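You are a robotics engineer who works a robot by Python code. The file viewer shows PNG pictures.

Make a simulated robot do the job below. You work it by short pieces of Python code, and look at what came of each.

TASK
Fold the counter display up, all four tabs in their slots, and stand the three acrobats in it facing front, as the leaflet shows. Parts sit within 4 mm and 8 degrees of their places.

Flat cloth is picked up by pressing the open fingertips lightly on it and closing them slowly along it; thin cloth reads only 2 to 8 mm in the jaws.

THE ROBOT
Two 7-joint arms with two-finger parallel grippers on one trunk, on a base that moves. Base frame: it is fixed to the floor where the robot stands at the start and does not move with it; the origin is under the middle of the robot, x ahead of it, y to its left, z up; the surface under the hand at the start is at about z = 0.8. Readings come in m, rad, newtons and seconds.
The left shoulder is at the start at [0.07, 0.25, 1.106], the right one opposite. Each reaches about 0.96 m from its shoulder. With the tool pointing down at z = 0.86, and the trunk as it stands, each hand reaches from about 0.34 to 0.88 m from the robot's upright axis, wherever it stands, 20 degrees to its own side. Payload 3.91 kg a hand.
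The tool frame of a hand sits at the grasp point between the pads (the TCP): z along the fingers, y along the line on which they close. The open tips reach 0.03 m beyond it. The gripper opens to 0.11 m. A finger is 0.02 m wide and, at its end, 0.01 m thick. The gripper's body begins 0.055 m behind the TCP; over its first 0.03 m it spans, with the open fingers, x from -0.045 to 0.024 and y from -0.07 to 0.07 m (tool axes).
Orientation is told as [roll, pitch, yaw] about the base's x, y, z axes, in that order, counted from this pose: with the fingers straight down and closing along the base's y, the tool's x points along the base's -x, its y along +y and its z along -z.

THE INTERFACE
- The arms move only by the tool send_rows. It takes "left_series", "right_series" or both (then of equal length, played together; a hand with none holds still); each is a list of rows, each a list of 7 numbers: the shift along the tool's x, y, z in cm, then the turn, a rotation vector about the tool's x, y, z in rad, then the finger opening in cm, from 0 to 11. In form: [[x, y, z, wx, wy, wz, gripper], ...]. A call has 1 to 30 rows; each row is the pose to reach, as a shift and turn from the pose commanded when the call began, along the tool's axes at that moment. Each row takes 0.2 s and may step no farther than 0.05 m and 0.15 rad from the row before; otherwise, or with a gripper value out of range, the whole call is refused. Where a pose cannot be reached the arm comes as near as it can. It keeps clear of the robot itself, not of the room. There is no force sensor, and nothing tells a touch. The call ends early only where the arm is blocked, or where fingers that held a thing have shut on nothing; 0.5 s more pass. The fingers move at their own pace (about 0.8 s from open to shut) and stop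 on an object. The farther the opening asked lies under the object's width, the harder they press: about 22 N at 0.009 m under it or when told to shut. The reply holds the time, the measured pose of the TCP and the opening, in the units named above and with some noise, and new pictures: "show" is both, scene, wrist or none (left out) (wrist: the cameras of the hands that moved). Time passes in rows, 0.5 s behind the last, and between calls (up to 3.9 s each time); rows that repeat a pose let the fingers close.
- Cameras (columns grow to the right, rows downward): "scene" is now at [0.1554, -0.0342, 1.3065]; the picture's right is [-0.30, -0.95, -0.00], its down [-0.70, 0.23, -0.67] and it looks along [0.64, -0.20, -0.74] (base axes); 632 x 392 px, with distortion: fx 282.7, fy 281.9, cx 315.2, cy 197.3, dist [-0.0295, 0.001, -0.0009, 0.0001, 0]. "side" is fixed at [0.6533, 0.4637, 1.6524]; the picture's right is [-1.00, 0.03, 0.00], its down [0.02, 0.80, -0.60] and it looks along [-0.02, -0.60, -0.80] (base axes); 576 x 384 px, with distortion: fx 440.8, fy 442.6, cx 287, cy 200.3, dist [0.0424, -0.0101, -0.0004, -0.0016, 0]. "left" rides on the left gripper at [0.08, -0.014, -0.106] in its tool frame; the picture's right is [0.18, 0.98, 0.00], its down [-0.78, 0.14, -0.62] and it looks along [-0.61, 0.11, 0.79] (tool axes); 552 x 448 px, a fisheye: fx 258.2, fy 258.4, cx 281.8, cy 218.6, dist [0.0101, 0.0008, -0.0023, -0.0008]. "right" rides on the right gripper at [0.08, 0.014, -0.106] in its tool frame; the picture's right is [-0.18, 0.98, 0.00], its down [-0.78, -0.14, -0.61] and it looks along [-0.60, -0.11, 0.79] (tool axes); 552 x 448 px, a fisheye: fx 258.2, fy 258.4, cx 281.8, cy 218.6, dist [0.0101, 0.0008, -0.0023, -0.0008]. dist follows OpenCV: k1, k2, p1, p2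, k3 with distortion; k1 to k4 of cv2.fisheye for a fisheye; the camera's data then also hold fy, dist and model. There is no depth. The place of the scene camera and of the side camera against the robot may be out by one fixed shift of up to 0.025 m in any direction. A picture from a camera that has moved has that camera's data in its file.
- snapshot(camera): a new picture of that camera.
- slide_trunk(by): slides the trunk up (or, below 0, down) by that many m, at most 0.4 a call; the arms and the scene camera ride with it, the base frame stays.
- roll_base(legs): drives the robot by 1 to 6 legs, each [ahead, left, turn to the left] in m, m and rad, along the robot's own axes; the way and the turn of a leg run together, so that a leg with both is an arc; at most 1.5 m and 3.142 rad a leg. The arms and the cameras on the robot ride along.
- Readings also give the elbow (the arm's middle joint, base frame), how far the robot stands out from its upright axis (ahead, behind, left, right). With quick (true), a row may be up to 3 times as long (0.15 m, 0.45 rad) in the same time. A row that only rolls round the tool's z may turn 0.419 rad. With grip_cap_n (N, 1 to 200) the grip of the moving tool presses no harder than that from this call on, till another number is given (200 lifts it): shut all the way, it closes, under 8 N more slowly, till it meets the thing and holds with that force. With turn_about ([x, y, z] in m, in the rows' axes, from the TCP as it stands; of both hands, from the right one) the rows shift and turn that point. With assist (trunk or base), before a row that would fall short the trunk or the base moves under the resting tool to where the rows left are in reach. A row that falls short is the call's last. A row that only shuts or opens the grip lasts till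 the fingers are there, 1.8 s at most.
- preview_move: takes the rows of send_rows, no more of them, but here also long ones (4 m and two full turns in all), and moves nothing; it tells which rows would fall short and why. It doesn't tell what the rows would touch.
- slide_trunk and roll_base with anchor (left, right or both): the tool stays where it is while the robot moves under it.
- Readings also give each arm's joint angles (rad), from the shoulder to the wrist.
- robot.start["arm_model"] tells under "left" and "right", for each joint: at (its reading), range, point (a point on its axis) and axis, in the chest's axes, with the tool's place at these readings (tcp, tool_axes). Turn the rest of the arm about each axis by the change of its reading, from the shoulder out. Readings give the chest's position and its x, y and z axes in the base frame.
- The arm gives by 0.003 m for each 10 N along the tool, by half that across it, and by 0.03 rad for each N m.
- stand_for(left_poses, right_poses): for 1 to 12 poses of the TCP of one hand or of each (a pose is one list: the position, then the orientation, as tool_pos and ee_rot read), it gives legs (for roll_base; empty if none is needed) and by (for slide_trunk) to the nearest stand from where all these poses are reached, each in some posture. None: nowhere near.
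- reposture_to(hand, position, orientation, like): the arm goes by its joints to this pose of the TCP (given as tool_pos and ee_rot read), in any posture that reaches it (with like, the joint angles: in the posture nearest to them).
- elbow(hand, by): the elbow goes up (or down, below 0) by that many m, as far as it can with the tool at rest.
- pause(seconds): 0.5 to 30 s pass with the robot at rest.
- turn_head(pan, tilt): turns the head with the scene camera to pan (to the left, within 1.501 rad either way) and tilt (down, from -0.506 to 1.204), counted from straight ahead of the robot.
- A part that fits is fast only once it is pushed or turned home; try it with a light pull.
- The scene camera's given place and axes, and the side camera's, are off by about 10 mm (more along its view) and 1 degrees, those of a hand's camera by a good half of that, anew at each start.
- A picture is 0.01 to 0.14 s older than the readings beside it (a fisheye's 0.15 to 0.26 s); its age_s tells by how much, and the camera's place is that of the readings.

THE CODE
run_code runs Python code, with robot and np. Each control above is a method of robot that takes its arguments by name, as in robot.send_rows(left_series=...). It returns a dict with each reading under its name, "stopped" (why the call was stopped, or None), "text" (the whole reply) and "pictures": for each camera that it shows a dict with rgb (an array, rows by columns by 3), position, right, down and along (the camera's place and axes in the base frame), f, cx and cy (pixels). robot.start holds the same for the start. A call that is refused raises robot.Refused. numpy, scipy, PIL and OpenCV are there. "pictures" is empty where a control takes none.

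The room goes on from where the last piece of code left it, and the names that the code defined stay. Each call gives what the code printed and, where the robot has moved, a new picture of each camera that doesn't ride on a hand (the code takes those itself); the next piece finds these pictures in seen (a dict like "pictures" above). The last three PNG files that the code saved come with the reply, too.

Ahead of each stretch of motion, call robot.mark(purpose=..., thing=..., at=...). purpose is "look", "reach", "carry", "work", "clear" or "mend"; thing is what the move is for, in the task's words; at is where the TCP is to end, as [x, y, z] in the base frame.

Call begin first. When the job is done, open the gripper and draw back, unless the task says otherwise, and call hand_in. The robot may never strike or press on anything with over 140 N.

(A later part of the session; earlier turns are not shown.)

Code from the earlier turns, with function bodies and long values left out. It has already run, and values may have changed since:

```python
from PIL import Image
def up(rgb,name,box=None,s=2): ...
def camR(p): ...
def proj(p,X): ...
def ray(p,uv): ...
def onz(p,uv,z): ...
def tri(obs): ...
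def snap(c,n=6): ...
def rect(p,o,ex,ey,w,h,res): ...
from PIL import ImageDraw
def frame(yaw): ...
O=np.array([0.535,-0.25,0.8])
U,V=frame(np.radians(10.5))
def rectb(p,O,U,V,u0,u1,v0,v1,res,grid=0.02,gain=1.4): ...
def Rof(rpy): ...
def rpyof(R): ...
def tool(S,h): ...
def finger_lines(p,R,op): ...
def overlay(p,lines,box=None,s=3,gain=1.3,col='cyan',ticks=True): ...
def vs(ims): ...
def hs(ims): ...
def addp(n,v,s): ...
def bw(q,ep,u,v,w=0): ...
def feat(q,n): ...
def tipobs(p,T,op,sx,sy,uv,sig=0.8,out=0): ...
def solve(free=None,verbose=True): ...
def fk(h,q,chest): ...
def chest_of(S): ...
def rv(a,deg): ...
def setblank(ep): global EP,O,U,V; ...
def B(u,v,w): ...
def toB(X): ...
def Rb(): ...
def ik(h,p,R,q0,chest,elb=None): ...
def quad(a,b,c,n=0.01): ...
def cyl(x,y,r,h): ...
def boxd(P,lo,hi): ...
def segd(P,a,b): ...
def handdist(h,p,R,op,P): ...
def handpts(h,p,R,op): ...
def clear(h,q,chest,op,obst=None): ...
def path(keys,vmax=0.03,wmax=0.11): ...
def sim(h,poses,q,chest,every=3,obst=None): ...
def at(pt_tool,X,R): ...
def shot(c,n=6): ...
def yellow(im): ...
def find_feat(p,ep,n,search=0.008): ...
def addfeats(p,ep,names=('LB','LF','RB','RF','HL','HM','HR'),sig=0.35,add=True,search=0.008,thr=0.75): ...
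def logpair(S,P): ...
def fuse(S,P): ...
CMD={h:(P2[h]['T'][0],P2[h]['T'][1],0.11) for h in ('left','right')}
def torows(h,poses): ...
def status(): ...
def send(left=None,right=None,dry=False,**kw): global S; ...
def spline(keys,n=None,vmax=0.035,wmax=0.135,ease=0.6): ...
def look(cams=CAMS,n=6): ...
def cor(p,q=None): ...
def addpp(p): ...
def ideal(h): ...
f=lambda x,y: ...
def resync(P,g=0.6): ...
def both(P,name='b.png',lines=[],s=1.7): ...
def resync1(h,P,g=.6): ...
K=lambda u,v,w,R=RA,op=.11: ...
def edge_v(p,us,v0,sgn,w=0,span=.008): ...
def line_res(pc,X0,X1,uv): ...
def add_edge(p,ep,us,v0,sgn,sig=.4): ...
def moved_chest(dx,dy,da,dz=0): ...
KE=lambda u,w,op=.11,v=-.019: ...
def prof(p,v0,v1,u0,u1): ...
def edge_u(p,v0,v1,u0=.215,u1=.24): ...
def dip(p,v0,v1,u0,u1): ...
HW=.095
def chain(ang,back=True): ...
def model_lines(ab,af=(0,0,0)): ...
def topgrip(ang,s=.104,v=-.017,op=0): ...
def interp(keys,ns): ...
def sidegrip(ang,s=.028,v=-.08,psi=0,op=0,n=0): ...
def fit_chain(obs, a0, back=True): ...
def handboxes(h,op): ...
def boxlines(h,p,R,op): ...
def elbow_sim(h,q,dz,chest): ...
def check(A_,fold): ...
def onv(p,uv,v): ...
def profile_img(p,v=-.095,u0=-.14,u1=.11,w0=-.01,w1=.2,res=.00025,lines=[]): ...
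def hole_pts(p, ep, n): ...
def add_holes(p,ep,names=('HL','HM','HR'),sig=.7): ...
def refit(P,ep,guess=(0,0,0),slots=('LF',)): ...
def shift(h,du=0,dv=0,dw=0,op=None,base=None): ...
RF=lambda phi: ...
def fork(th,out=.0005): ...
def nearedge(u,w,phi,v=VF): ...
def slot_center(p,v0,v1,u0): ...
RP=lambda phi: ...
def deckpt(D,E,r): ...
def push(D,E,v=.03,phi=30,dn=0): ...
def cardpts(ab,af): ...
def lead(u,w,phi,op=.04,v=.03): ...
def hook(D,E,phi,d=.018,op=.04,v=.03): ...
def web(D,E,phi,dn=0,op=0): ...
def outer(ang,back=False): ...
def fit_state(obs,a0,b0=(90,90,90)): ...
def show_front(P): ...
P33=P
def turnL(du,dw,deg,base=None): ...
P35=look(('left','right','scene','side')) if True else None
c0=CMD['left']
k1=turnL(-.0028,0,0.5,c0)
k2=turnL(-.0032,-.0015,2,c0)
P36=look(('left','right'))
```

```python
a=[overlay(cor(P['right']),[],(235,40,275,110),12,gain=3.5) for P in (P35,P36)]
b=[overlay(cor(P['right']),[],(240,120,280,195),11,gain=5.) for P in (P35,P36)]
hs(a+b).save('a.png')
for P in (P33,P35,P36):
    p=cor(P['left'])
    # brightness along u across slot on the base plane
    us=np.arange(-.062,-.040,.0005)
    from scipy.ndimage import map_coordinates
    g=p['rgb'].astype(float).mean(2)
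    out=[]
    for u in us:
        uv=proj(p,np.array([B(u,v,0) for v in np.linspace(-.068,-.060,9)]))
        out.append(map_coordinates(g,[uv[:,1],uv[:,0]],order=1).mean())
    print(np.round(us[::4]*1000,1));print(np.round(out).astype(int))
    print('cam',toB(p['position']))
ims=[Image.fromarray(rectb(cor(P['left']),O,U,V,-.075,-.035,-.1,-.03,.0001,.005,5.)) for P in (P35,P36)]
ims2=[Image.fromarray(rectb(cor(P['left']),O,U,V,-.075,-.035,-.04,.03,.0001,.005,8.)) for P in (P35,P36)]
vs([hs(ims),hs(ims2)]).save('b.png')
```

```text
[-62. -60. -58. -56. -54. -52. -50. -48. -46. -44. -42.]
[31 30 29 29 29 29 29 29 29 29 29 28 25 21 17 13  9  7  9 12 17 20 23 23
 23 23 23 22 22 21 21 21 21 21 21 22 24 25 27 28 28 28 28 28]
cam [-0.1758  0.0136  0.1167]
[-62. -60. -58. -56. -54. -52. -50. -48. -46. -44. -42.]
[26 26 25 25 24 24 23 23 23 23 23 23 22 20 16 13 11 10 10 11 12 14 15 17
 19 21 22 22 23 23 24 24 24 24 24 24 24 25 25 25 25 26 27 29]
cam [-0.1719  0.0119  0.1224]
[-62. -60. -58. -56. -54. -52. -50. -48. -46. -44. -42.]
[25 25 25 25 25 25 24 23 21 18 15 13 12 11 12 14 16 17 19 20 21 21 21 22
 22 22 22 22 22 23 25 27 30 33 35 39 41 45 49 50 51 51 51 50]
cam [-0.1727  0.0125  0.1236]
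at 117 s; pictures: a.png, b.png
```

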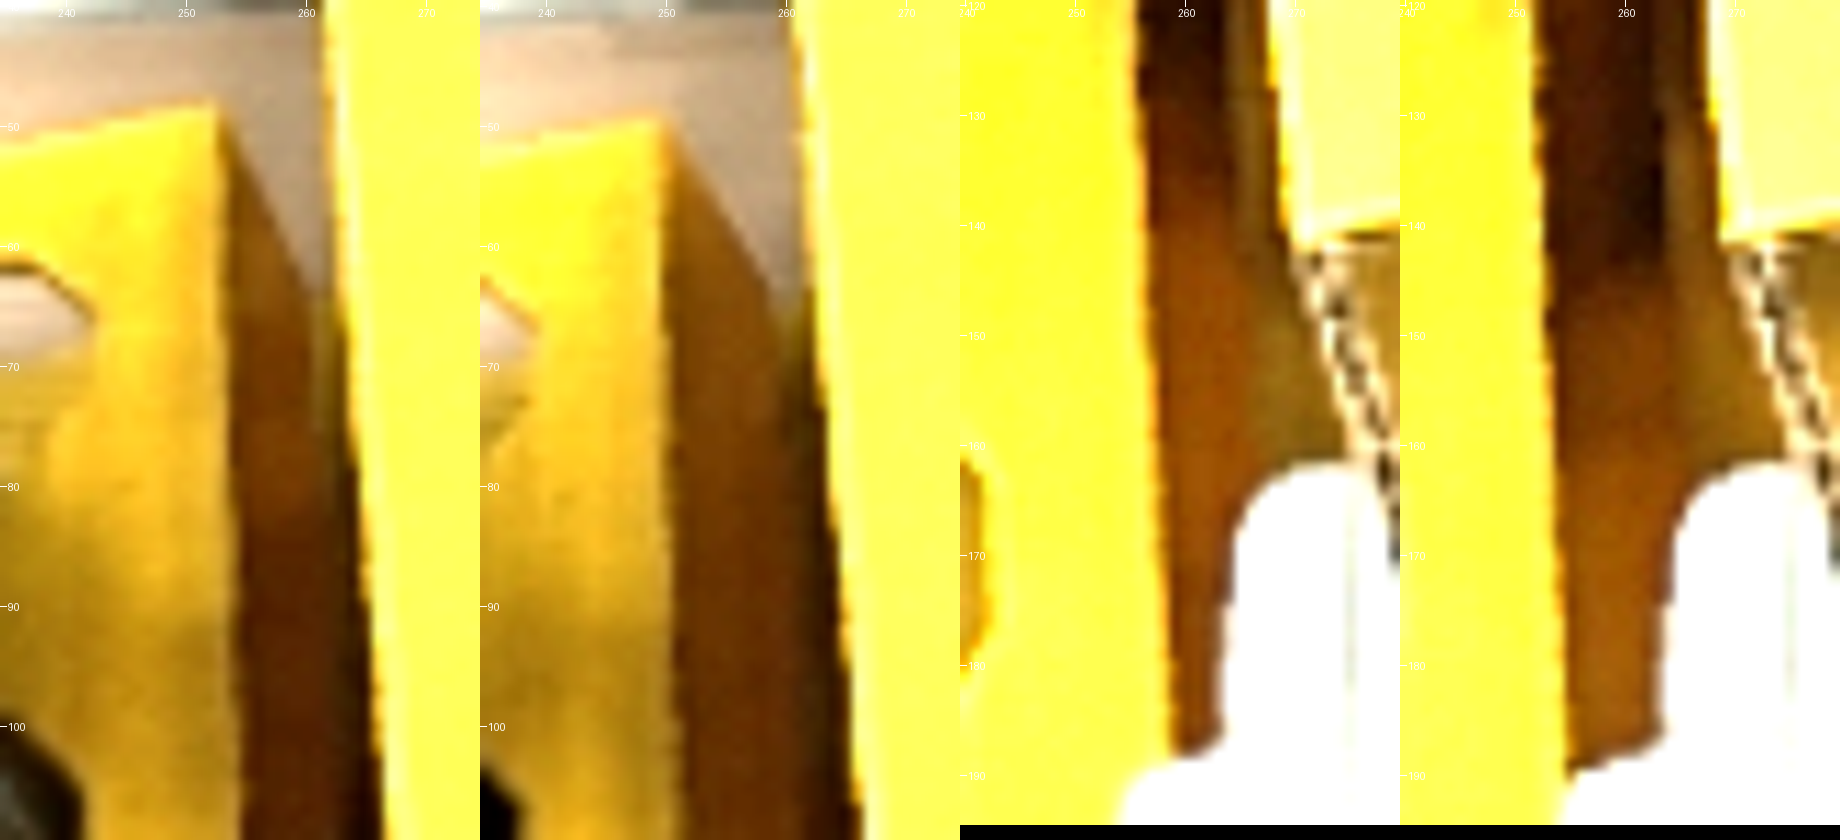

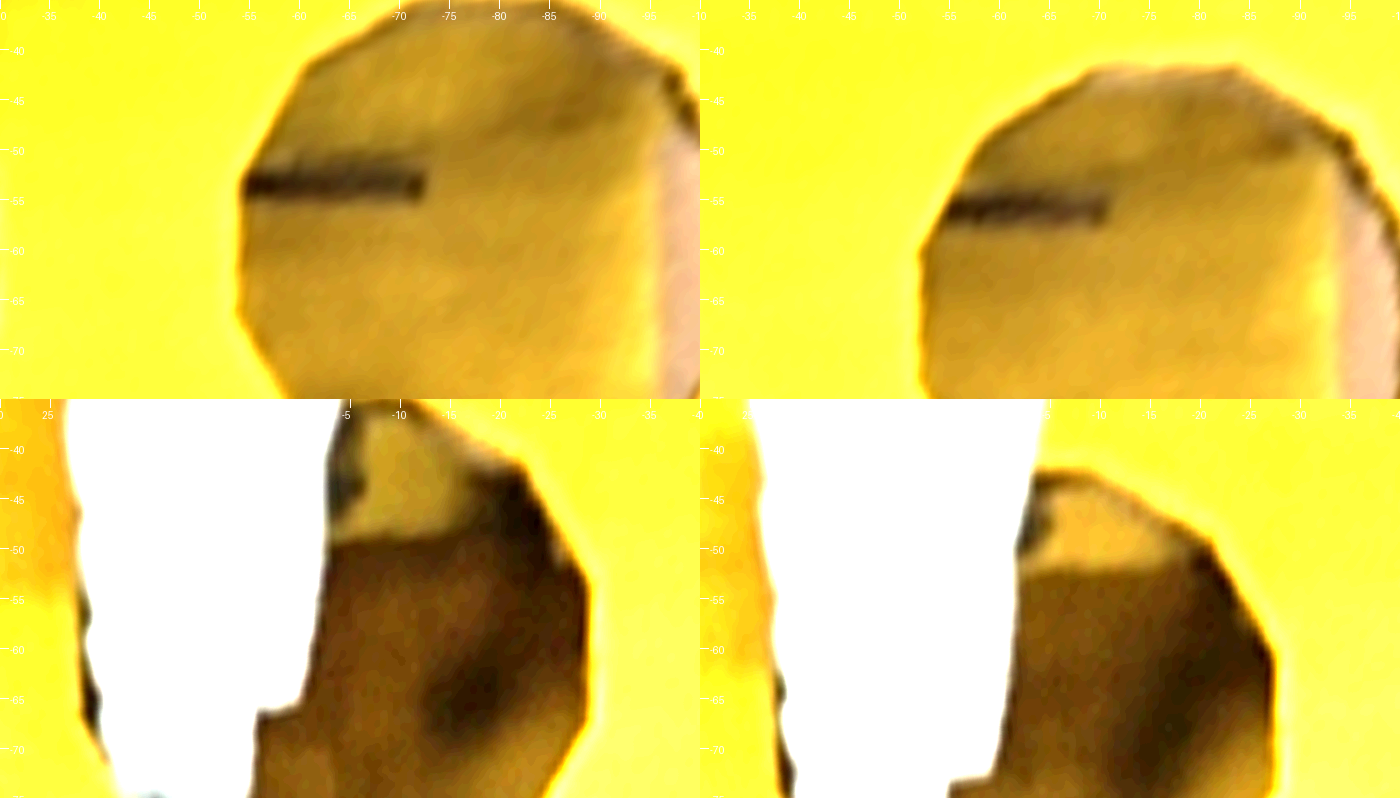

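```python
c0=CMD['left']
k2=turnL(0,.0025,-1.5,c0)
robot.mark(purpose='work',thing='front tabs of the counter display',at=[float(x) for x in k2[0]])
send(left=[turnL(0,.0015,-.8,c0),k2])
P37=look(('left','right'))
def slotview(Ps):
    ims=[Image.fromarray(rectb(cor(P['left']),O,U,V,-.075,-.035,-.1,-.03,.0001,.005,5.)) for P in Ps]
    ims2=[Image.fromarray(rectb(cor(P['left']),O,U,V,-.075,-.035,-.04,.03,.0001,.005,8.)) for P in Ps]
    ims3=[Image.fromarray(rectb(cor(P['left']),O,U,V,-.075,-.035,.03,.1,.0001,.005,5.)) for P in Ps]
    vs([hs(ims),hs(ims2),hs(ims3)]).save('c.png')
show_front(P37);slotview((P36,P37))
```

```text
t 118.0 rows 2 stopped None chest [-0.0182, -0.2806, 1.2548]
["left joints allow a turn about the tool's z of: [1.745, -5.061]"]
left B [-87.9  30.3  35.9] err mm [2.3 0.3 2. ] deg [-0.1 -0.3  0.2] op 0.0229 q [1.529, 0.031, -2.155, 1.763, -1.922, 1.044, -1.26] elb [0.3952, 0.0484, 1.2254] ('leaflet', np.float64(0.059))
right B [ -30.3 -103.1   56.8] err mm [2.2 1.5 7.8] deg [ 0.4 -0.4 -0.1] op 0.0014 q [0.456, 0.888, -0.831, 1.698, -1.21, 0.988, -1.37] elb [0.2742, -0.7836, 1.0246] ('tray', np.float64(0.068))
at 118 s; pictures: scene, side, a.png, b.png, c.png
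```

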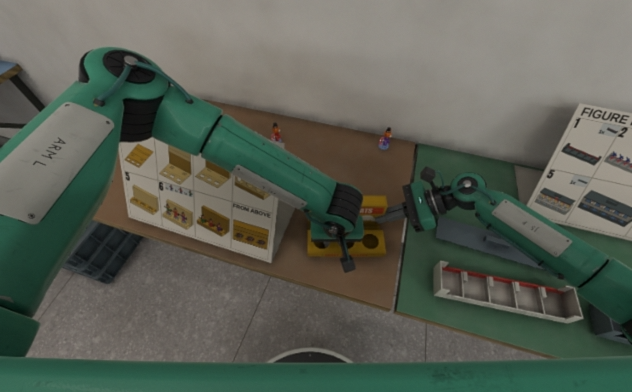

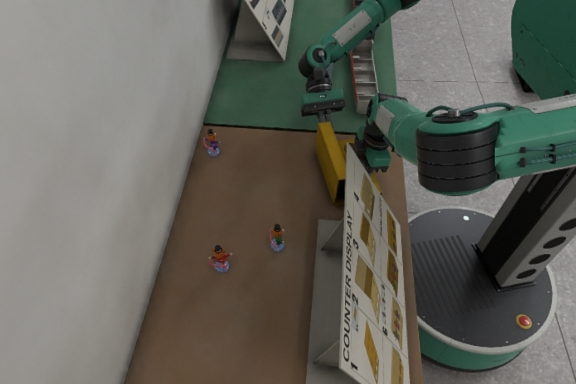

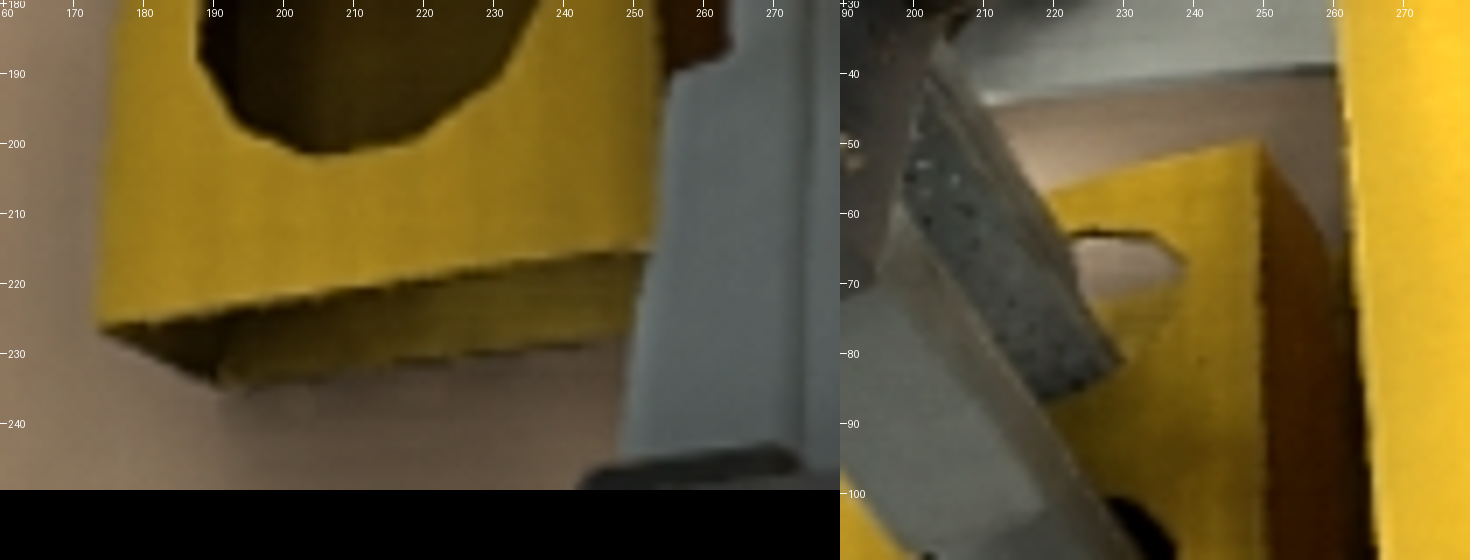

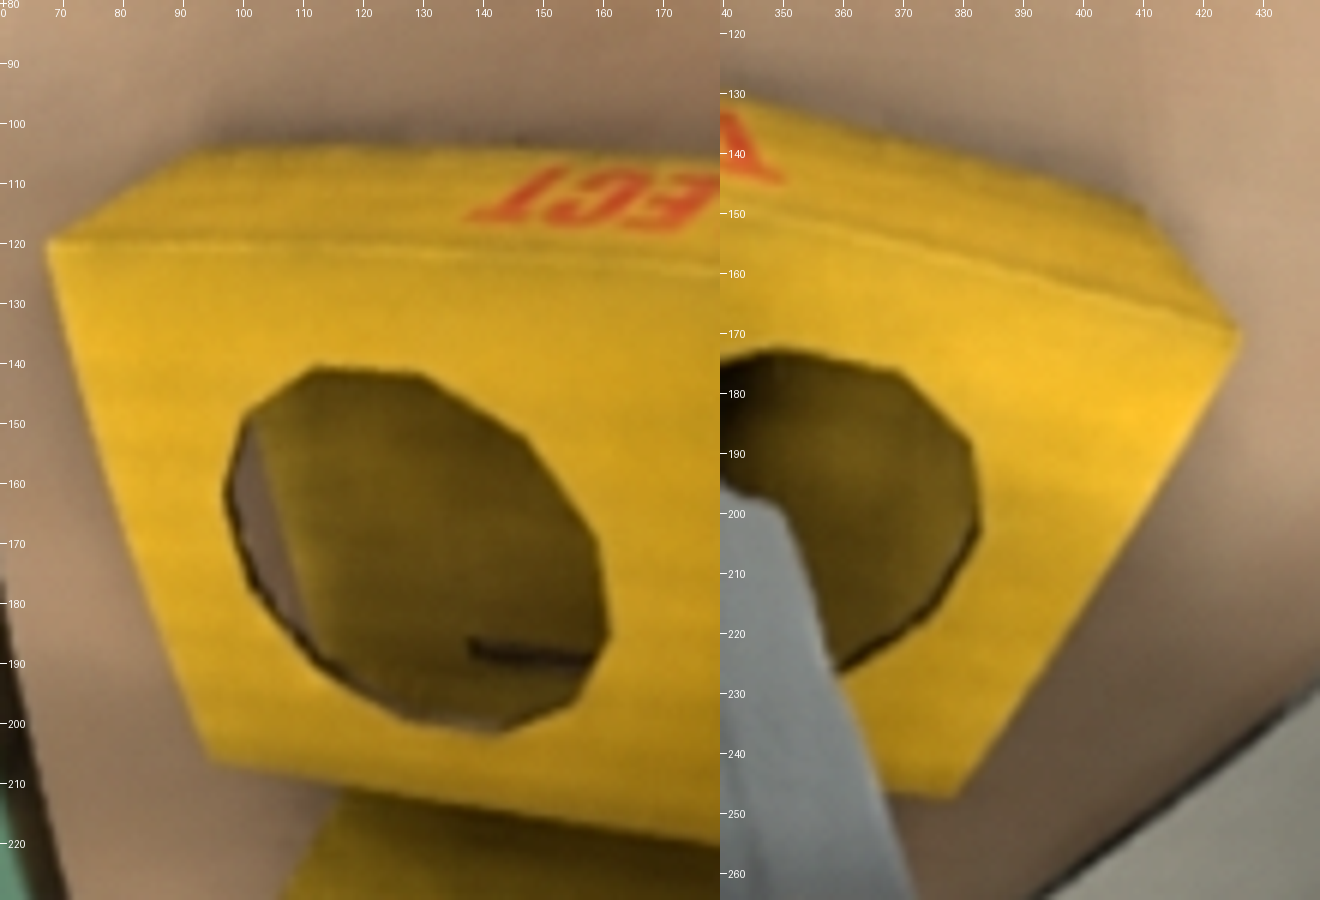

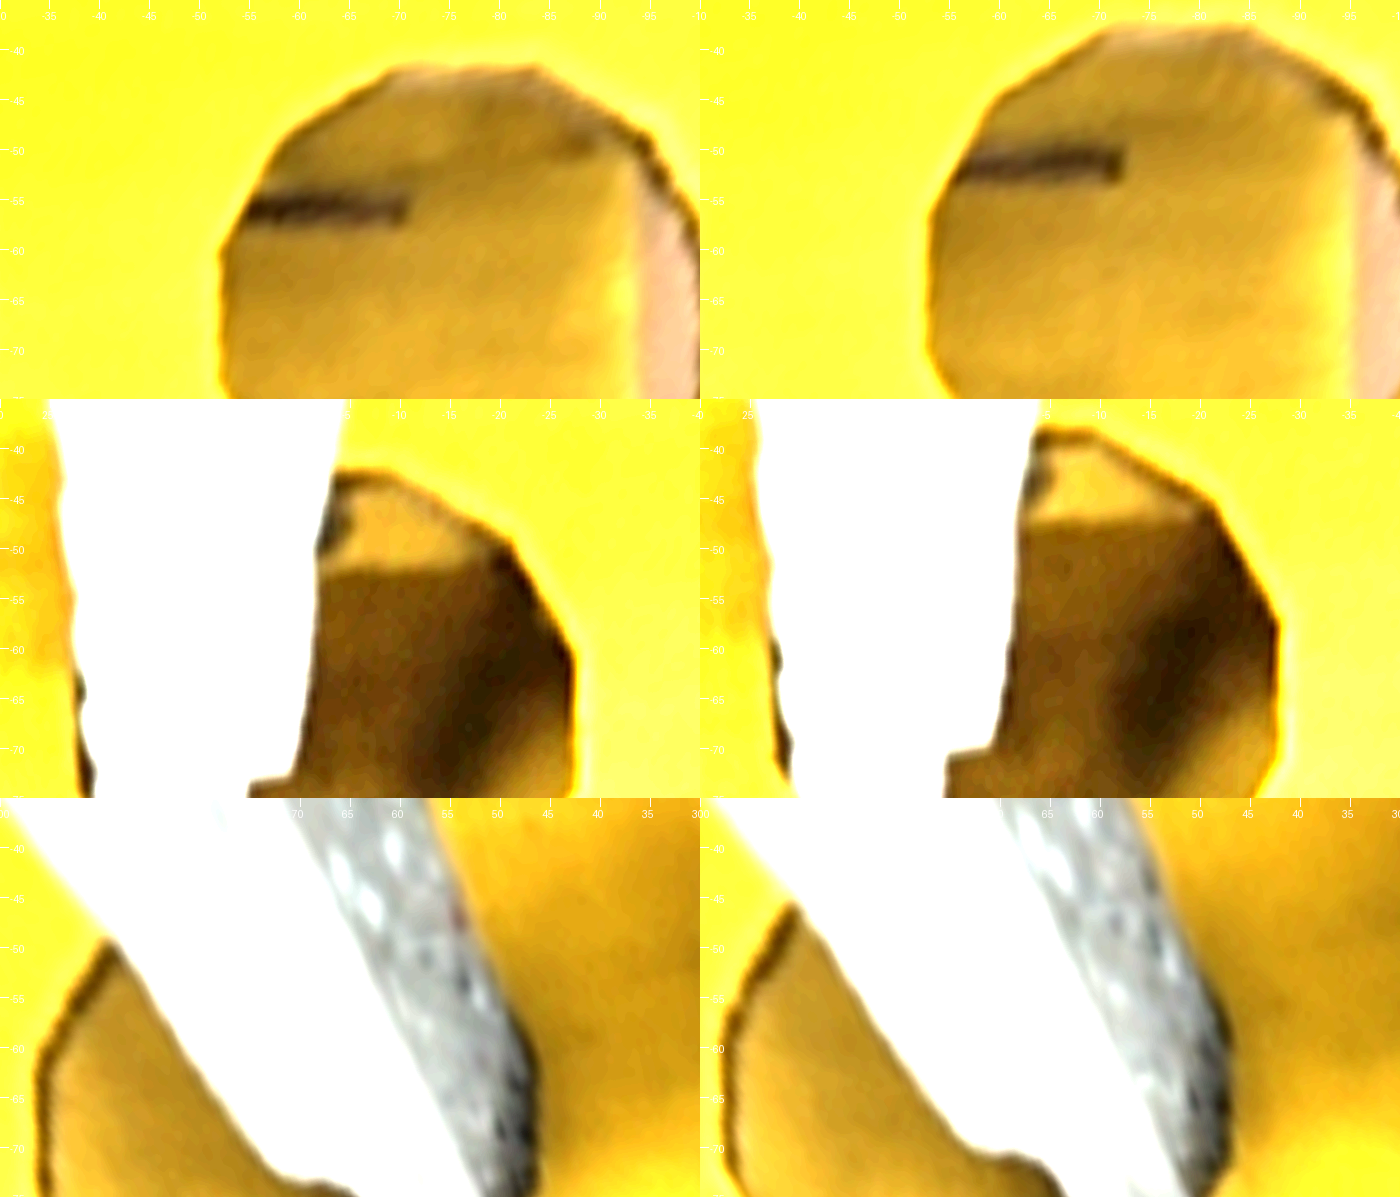

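```python
S=robot.pause(seconds=0.5);status()
P38=look(('left','right'))
show_front(P38)
def slotview(Ps):
    ims=[Image.fromarray(rectb(cor(P['left']),O,U,V,-.075,-.035,-.1,-.03,.0001,.005,5.)) for P in Ps]
    ims2=[Image.fromarray(rectb(cor(P['left']),O,U,V,-.075,-.035,-.04,.03,.0001,.005,8.)) for P in Ps]
    vs([hs(ims),hs(ims2)]).save('c.png')
slotview((P37,P38))
```

```text
left B [-87.9  30.3  35.8] err mm [2.3 0.3 1.9] deg [-0.1 -0.3  0.2] op 0.0229 q [1.529, 0.031, -2.155, 1.763, -1.922, 1.044, -1.26] elb [0.3952, 0.0484, 1.2254] ('leaflet', np.float64(0.059))
right B [ -30.3 -103.1   56.8] err mm [2.2 1.5 7.8] deg [ 0.4 -0.4 -0.2] op 0.0014 q [0.456, 0.888, -0.831, 1.698, -1.21, 0.988, -1.37] elb [0.2742, -0.7836, 1.0246] ('tray', np.float64(0.068))
at 118 s; pictures: scene, side, a.png, b.png, c.png
```

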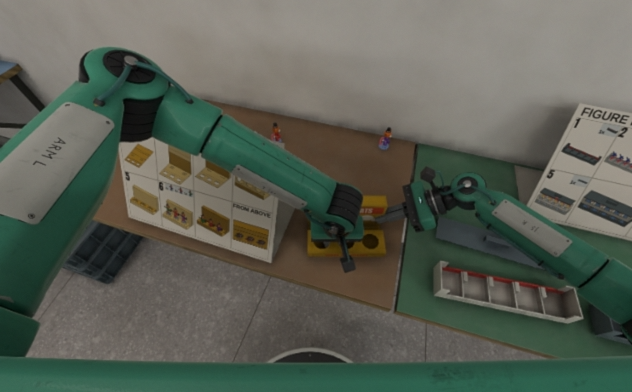

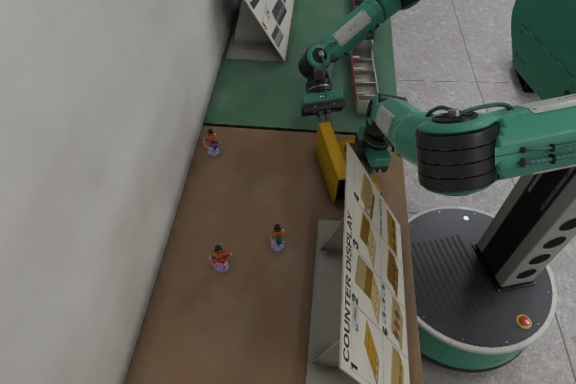

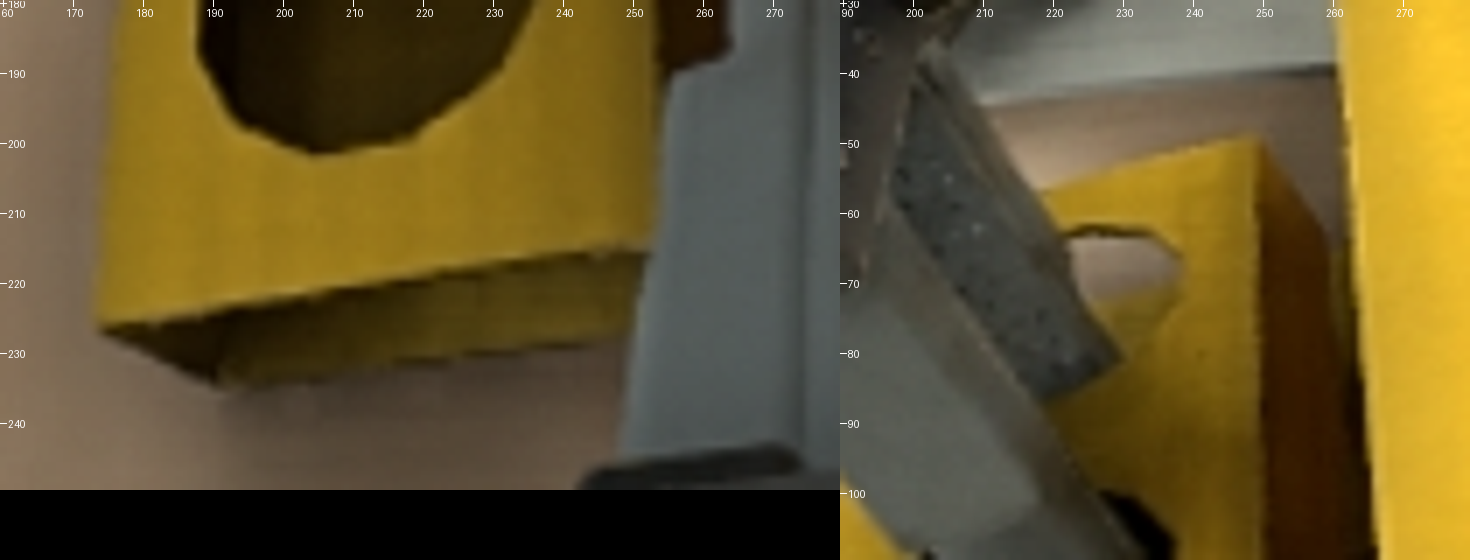

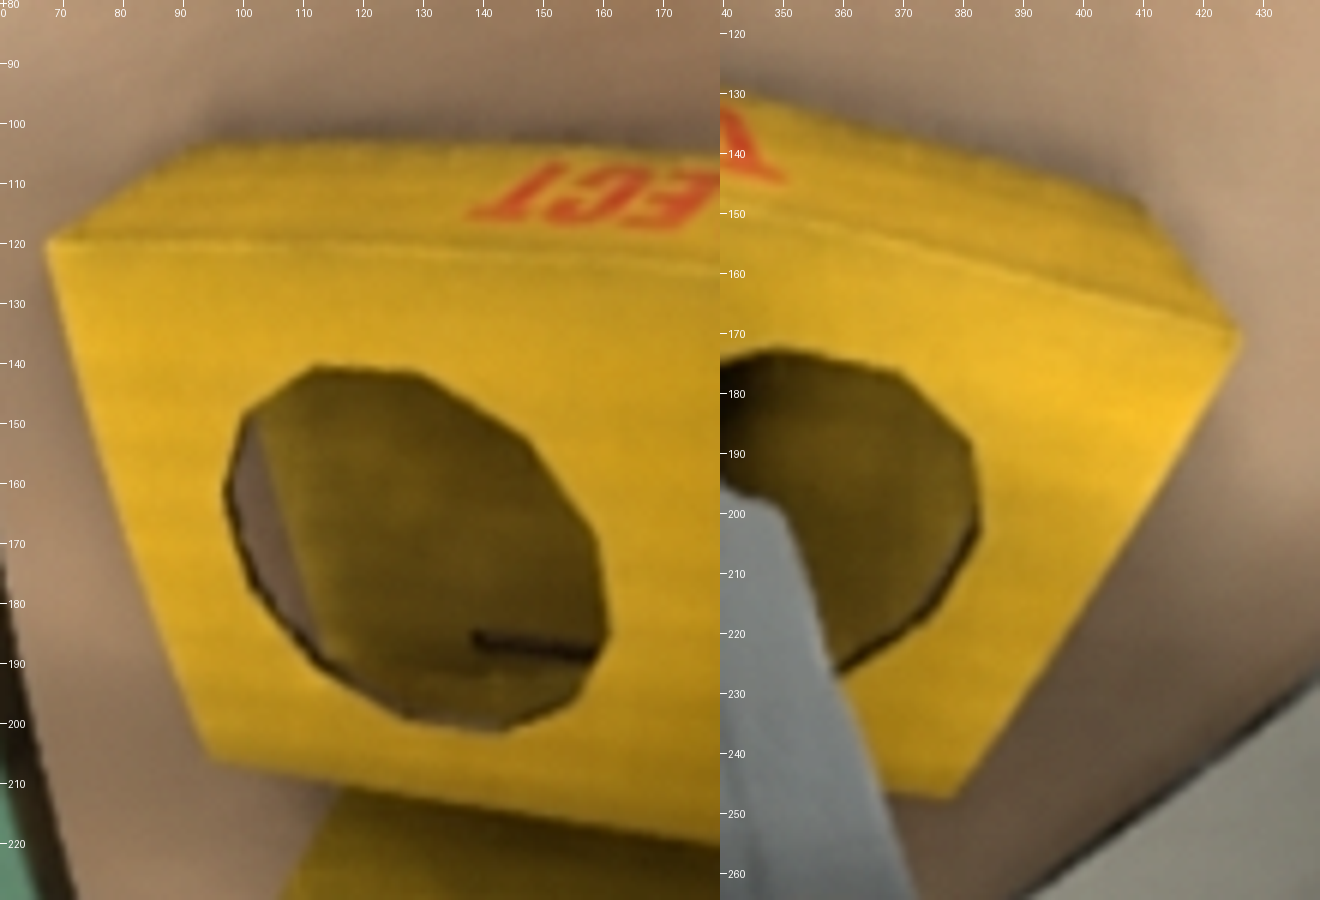

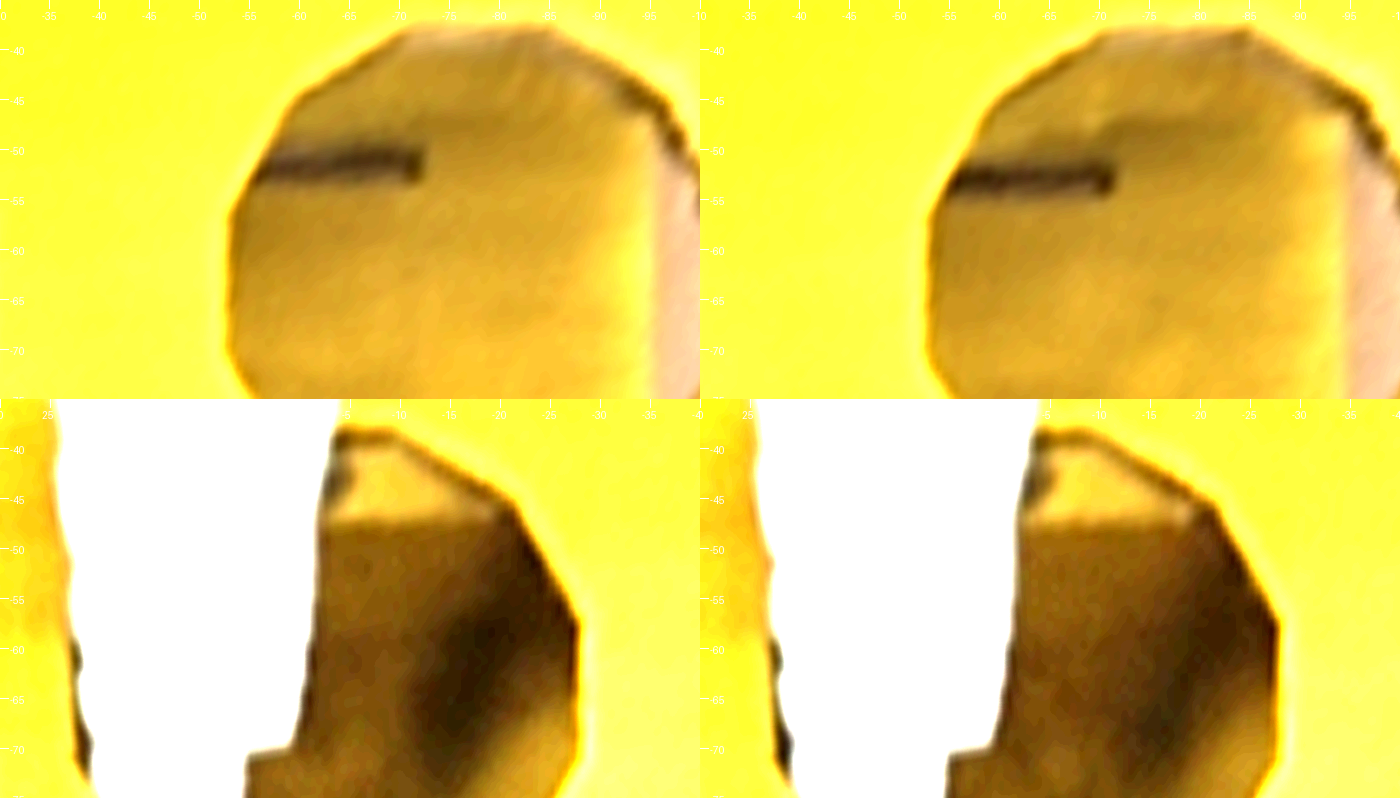

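```python
a=[overlay(cor(P['right']),[],(240,42,270,82),20,gain=3.) for P in (P35,P36,P38)]
hs(a).save('a.png')
L,R_=P38['left'],P38['right']
obs=[(R_,'E',-HW,(173,226)),(R_,'D',-HW,(191,235)),(R_,'F',HW,(249.3,49)),(R_,'T',HW,(259,64)),
(L,'E',-HW,(67.5,119.5)),(L,'D',-HW,(93,103)),(L,'F',-HW,(94.5,205.5)),(L,'E',HW,(426.5,170.5)),(L,'D',HW,(409,147)),(L,'F',HW,(378.5,247.5))]
x=fit_state(obs,(85,90,80))
L,R_=P35['left'],P35['right']
obs=[(R_,'E',-HW,(177,225.3)),(R_,'D',-HW,(191.5,235)),(R_,'F',HW,(252.5,48)),(R_,'T',HW,(260.3,64)),
(L,'E',-HW,(65,121.5)),(L,'D',-HW,(90,98)),(L,'F',-HW,(94.5,204)),(L,'E',HW,(427.5,172)),(L,'D',HW,(412.5,143)),(L,'F',HW,(378,245.5))]
x=fit_state(obs,(85,90,80))
```

```text
DEF [85.3 92.5 79.8] shift [-0.1  0.9  0. ] rot [-0.3  0.1  0.2] ABC [90. 90. 90.] camdiff [ 1.4  0.1 -0.2]
[ 0.6  0.1 -0.1  0.2  0.6 -0.  -0.2 -0.6 -0.1 -0.3 -0.4 -0.4  0.1  0.6
  0.2 -0.5  0.5  0.8 -0.4 -0.6]
tip [-51.1801   3.2836]
DEF [91.8 86.3 84.1] shift [0.1 0.  0.1] rot [0.1 1.2 0.1] ABC [90. 90. 90.] camdiff [ 0.5 -0.8  0.3]
[ 0.3  0.4 -0.6  0.2  0.8  0.2 -0.1 -0.6  0.1 -0.7 -0.4  0.3  0.7  0.7
  0.1 -0.6  0.4  0.5 -0.5 -0.2]
tip [-50.2709   2.6945]
at 118 s; pictures: a.png
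```

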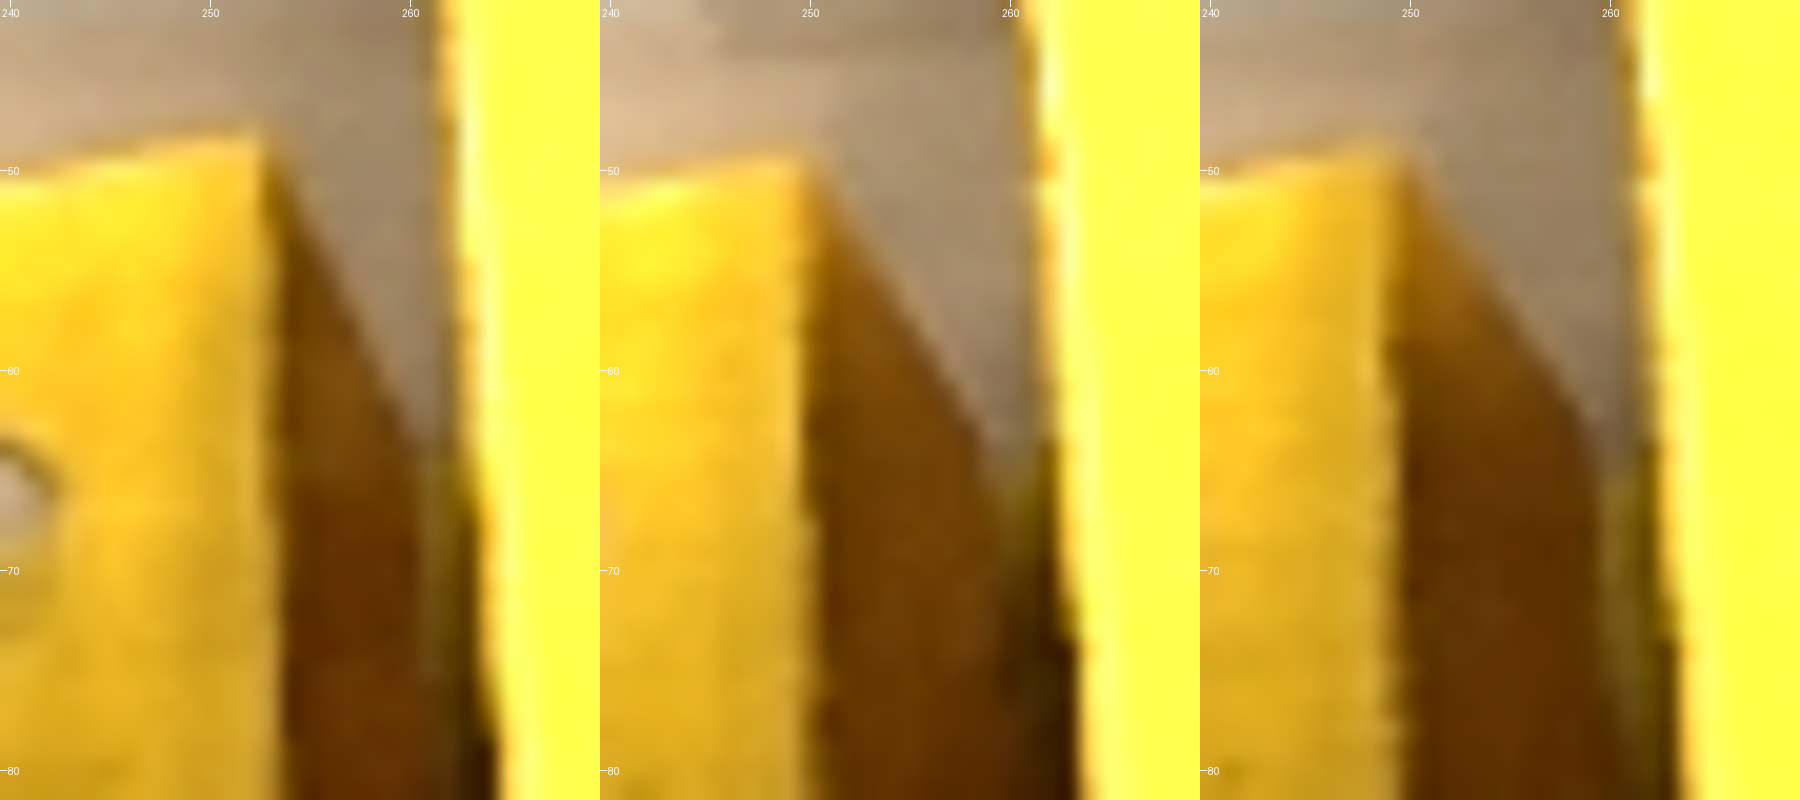

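```python
c0=CMD['left']
k2=turnL(-.0036,-.003,2,c0)
robot.mark(purpose='work',thing='front tabs of the counter display',at=[float(x) for x in k2[0]])
send(left=[turnL(-.002,0,0,c0),turnL(-.0036,0,0,c0),turnL(-.0036,-.0007,.5,c0),turnL(-.0036,-.002,1.4,c0),k2])
S=robot.pause(seconds=0.5)
P39=look(('left','right'))
show_front(P39);slotview((P38,P39))
```

```text
t 119.7 rows 5 stopped None chest [-0.0171, -0.2797, 1.2544]
["left joints allow a turn about the tool's z of: [1.745, -5.061]"]
left B [-92.4  30.1  34.8] err mm [0.8 0.1 3.7] deg [-0.1 -0.9  0.2] op 0.0229 q [1.525, 0.035, -2.15, 1.758, -1.895, 1.04, -1.281] elb [0.3957, 0.0548, 1.2237] ('leaflet', np.float64(0.056))
right B [ -30.5 -103.6   55.2] err mm [2.  1.  6.2] deg [ 0.4 -0.4 -0.1] op 0.0014 q [0.457, 0.888, -0.831, 1.698, -1.21, 0.988, -1.37] elb [0.2742, -0.7836, 1.0246] ('tray', np.float64(0.07))
at 120 s; pictures: scene, side, a.png, b.png, c.png
```

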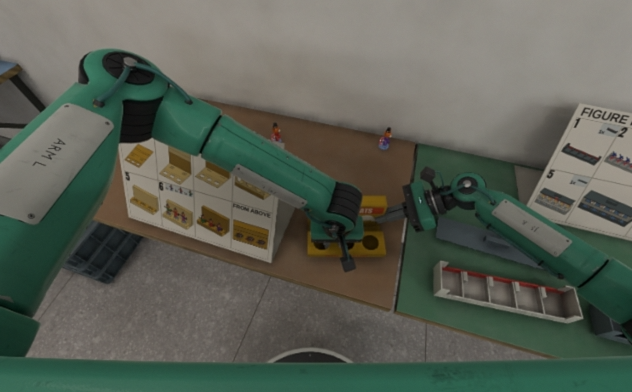

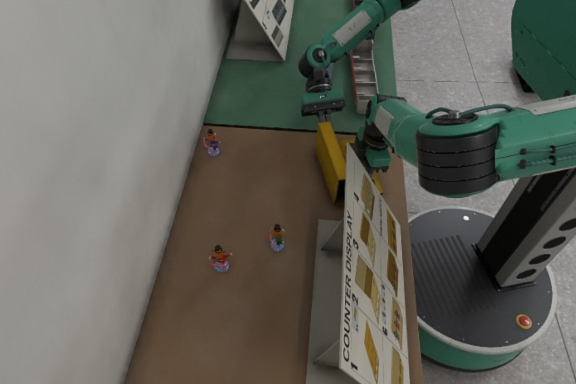

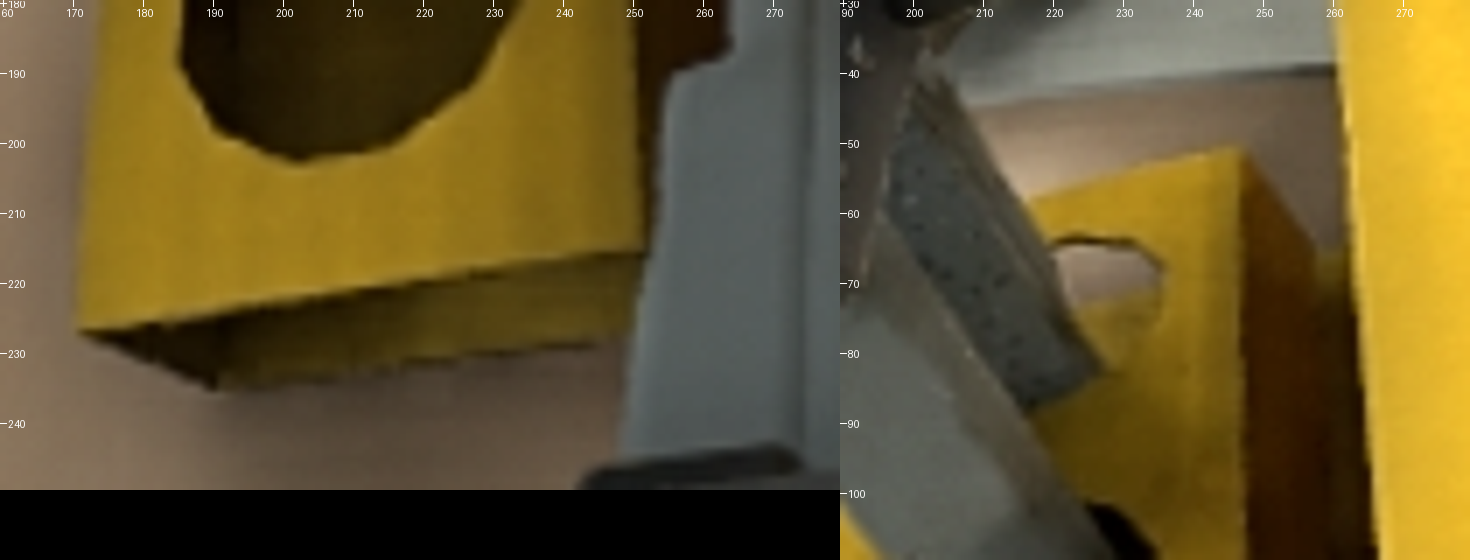

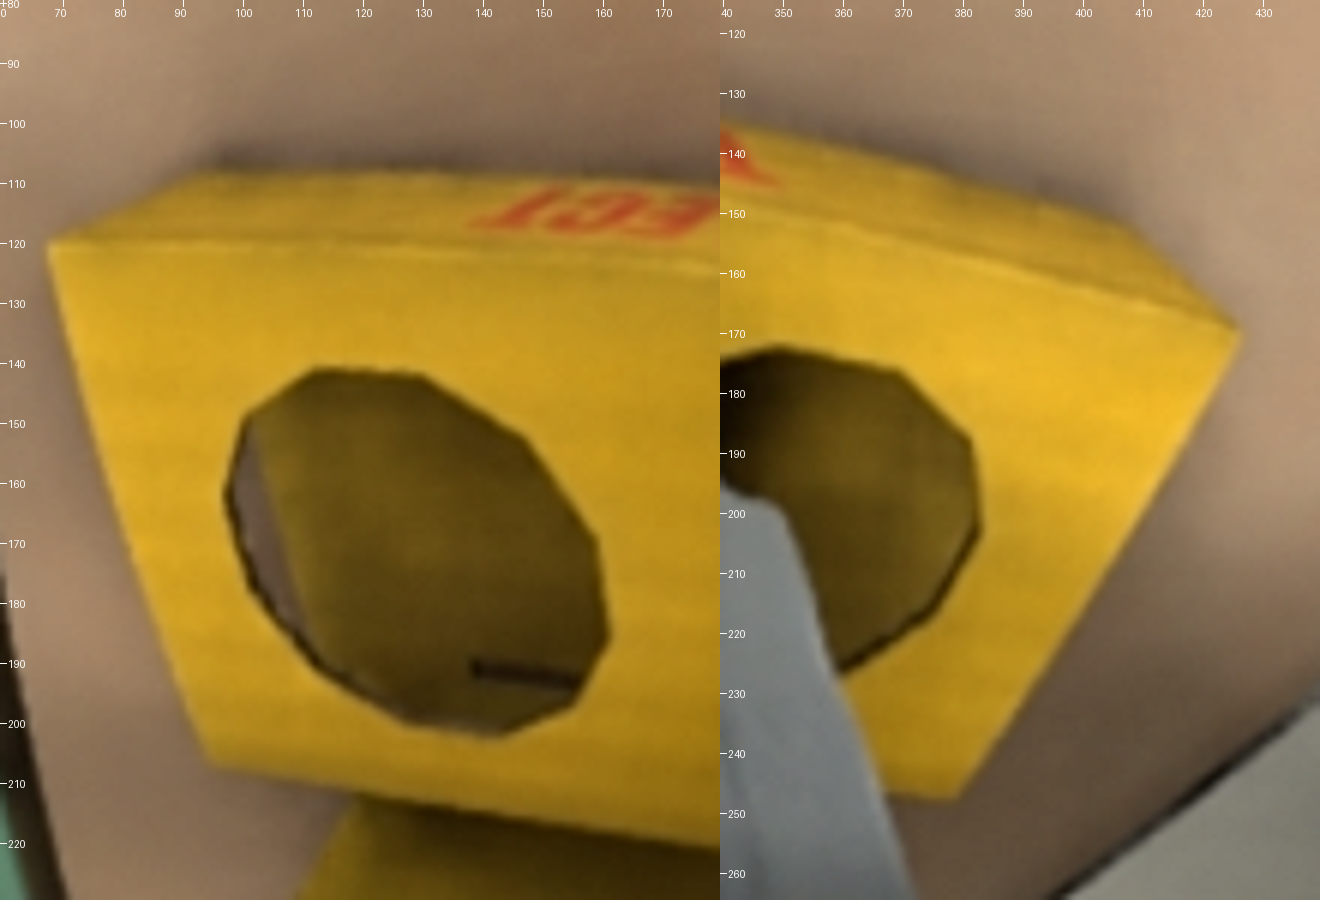

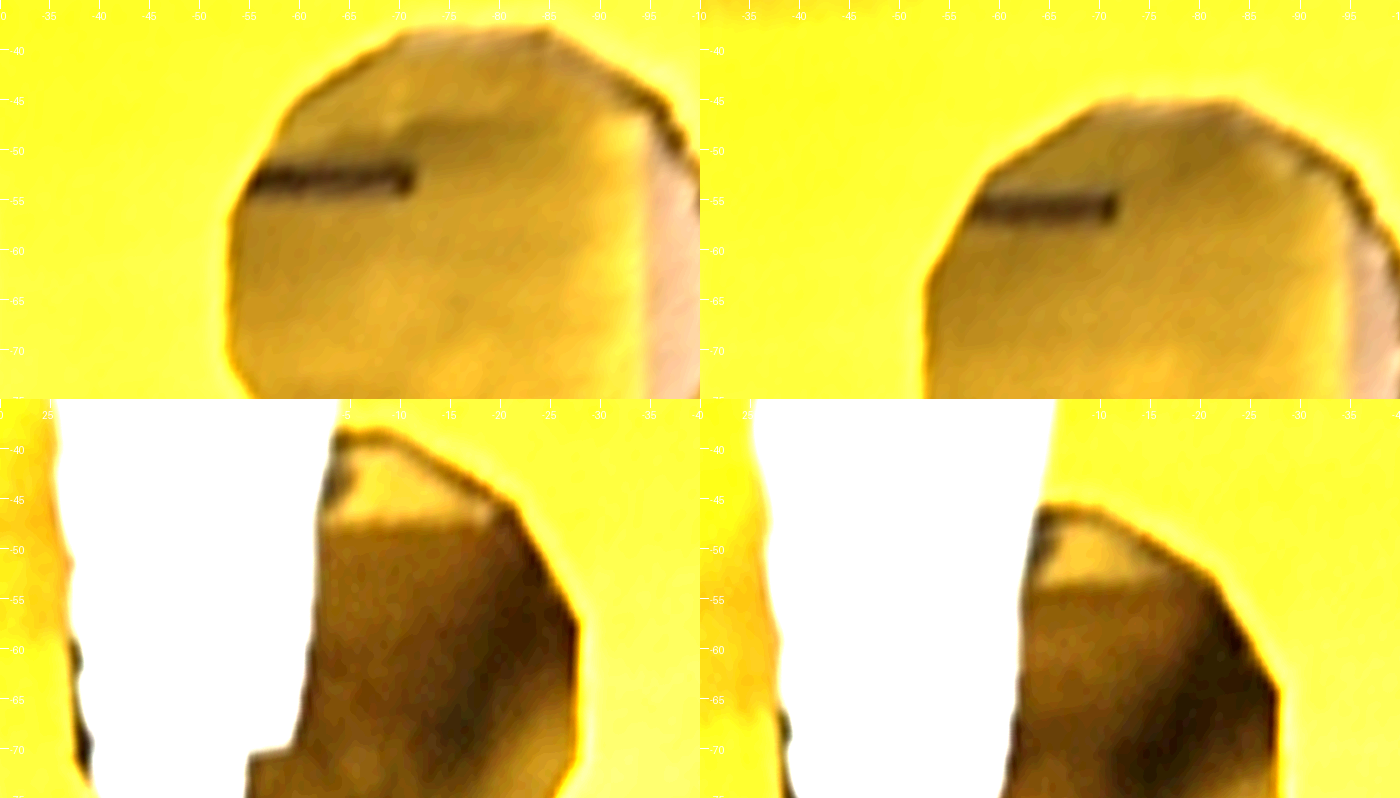

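```python
def prof(P,v0,v1,us):
    p=cor(P['left']);g=p['rgb'].astype(float)[...,:2].mean(2);out=[]
    for u in us:
        uv=proj(p,np.array([B(u,v,0) for v in np.linspace(v0,v1,15)]))
        out.append(map_coordinates(g,[uv[:,1],uv[:,0]],order=1).mean())
    return np.array(out)
def plotprof(Ps):
    us=np.arange(-.064,-.040,.0001)
    im=Image.new('RGB',(1200,220*len(Ps)),'white');d=ImageDraw.Draw(im)
    for i,P in enumerate(Ps):
        for u in range(-64,-40): x=(u+64)*50;d.line([x,220*i,x,220*i+215],fill='#dddddd');d.text((x,220*i),str(u),fill='black')
        for (v0,v1),c in (((-.068,-.061),'red'),((-.013,-.007),'blue'),((-.08,-.074),'green')):
            y=prof(P,v0,v1,us);d.line([((u+.064)*50000,220*i+215-5*k) for u,k in zip(us,np.minimum(y,43))],fill=c)
    return im
P39b=look(('left','right'),n=16)
plotprof((P35,P36,P38,P39b)).save('a.png')
L,R_=P39['left'],P39['right']
obs=[(R_,'E',-HW,(170.3,226.7)),(R_,'D',-HW,(190.5,235)),(R_,'F',HW,(246.5,50.5)),(R_,'T',HW,(257,65)),(R_,'F',-HW,(251.2,215)),
(L,'E',-HW,(67.5,120)),(L,'D',-HW,(93,108)),(L,'F',-HW,(94.5,206.5)),(L,'E',HW,(426.5,170)),(L,'D',HW,(407.5,151.5)),(L,'F',HW,(378.8,247.5))]
x=fit_state(obs,(85,90,80))
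hs([overlay(cor(P['left']),[],(120,178,165,205),18,gain=5.) for P in (P38,P39b)]).save('b.png')
hs([overlay(cor(P['right']),[],(240,50,275,200),7,gain=6.) for P in (P35,P36,P38,P39b)]).save('c.png')
```

```text
DEF [80.  99.5 76. ] shift [-1.8  0.3 -0. ] rot [-0.2 -0.3  0.4] ABC [90. 90. 90.] camdiff [ 0.7 -0.3  0.1]
[-0.1  0.3 -0.4  0.5  0.5  0.1 -0.2 -0.4  0.5 -0.5 -0.1 -0.3  0.1 -0.1
  0.1  0.3  0.3 -0.3  0.1  0.4 -0.3 -0.2]
tip [-52.5095   1.3946]
at 120 s; pictures: a.png, b.png, c.png
```

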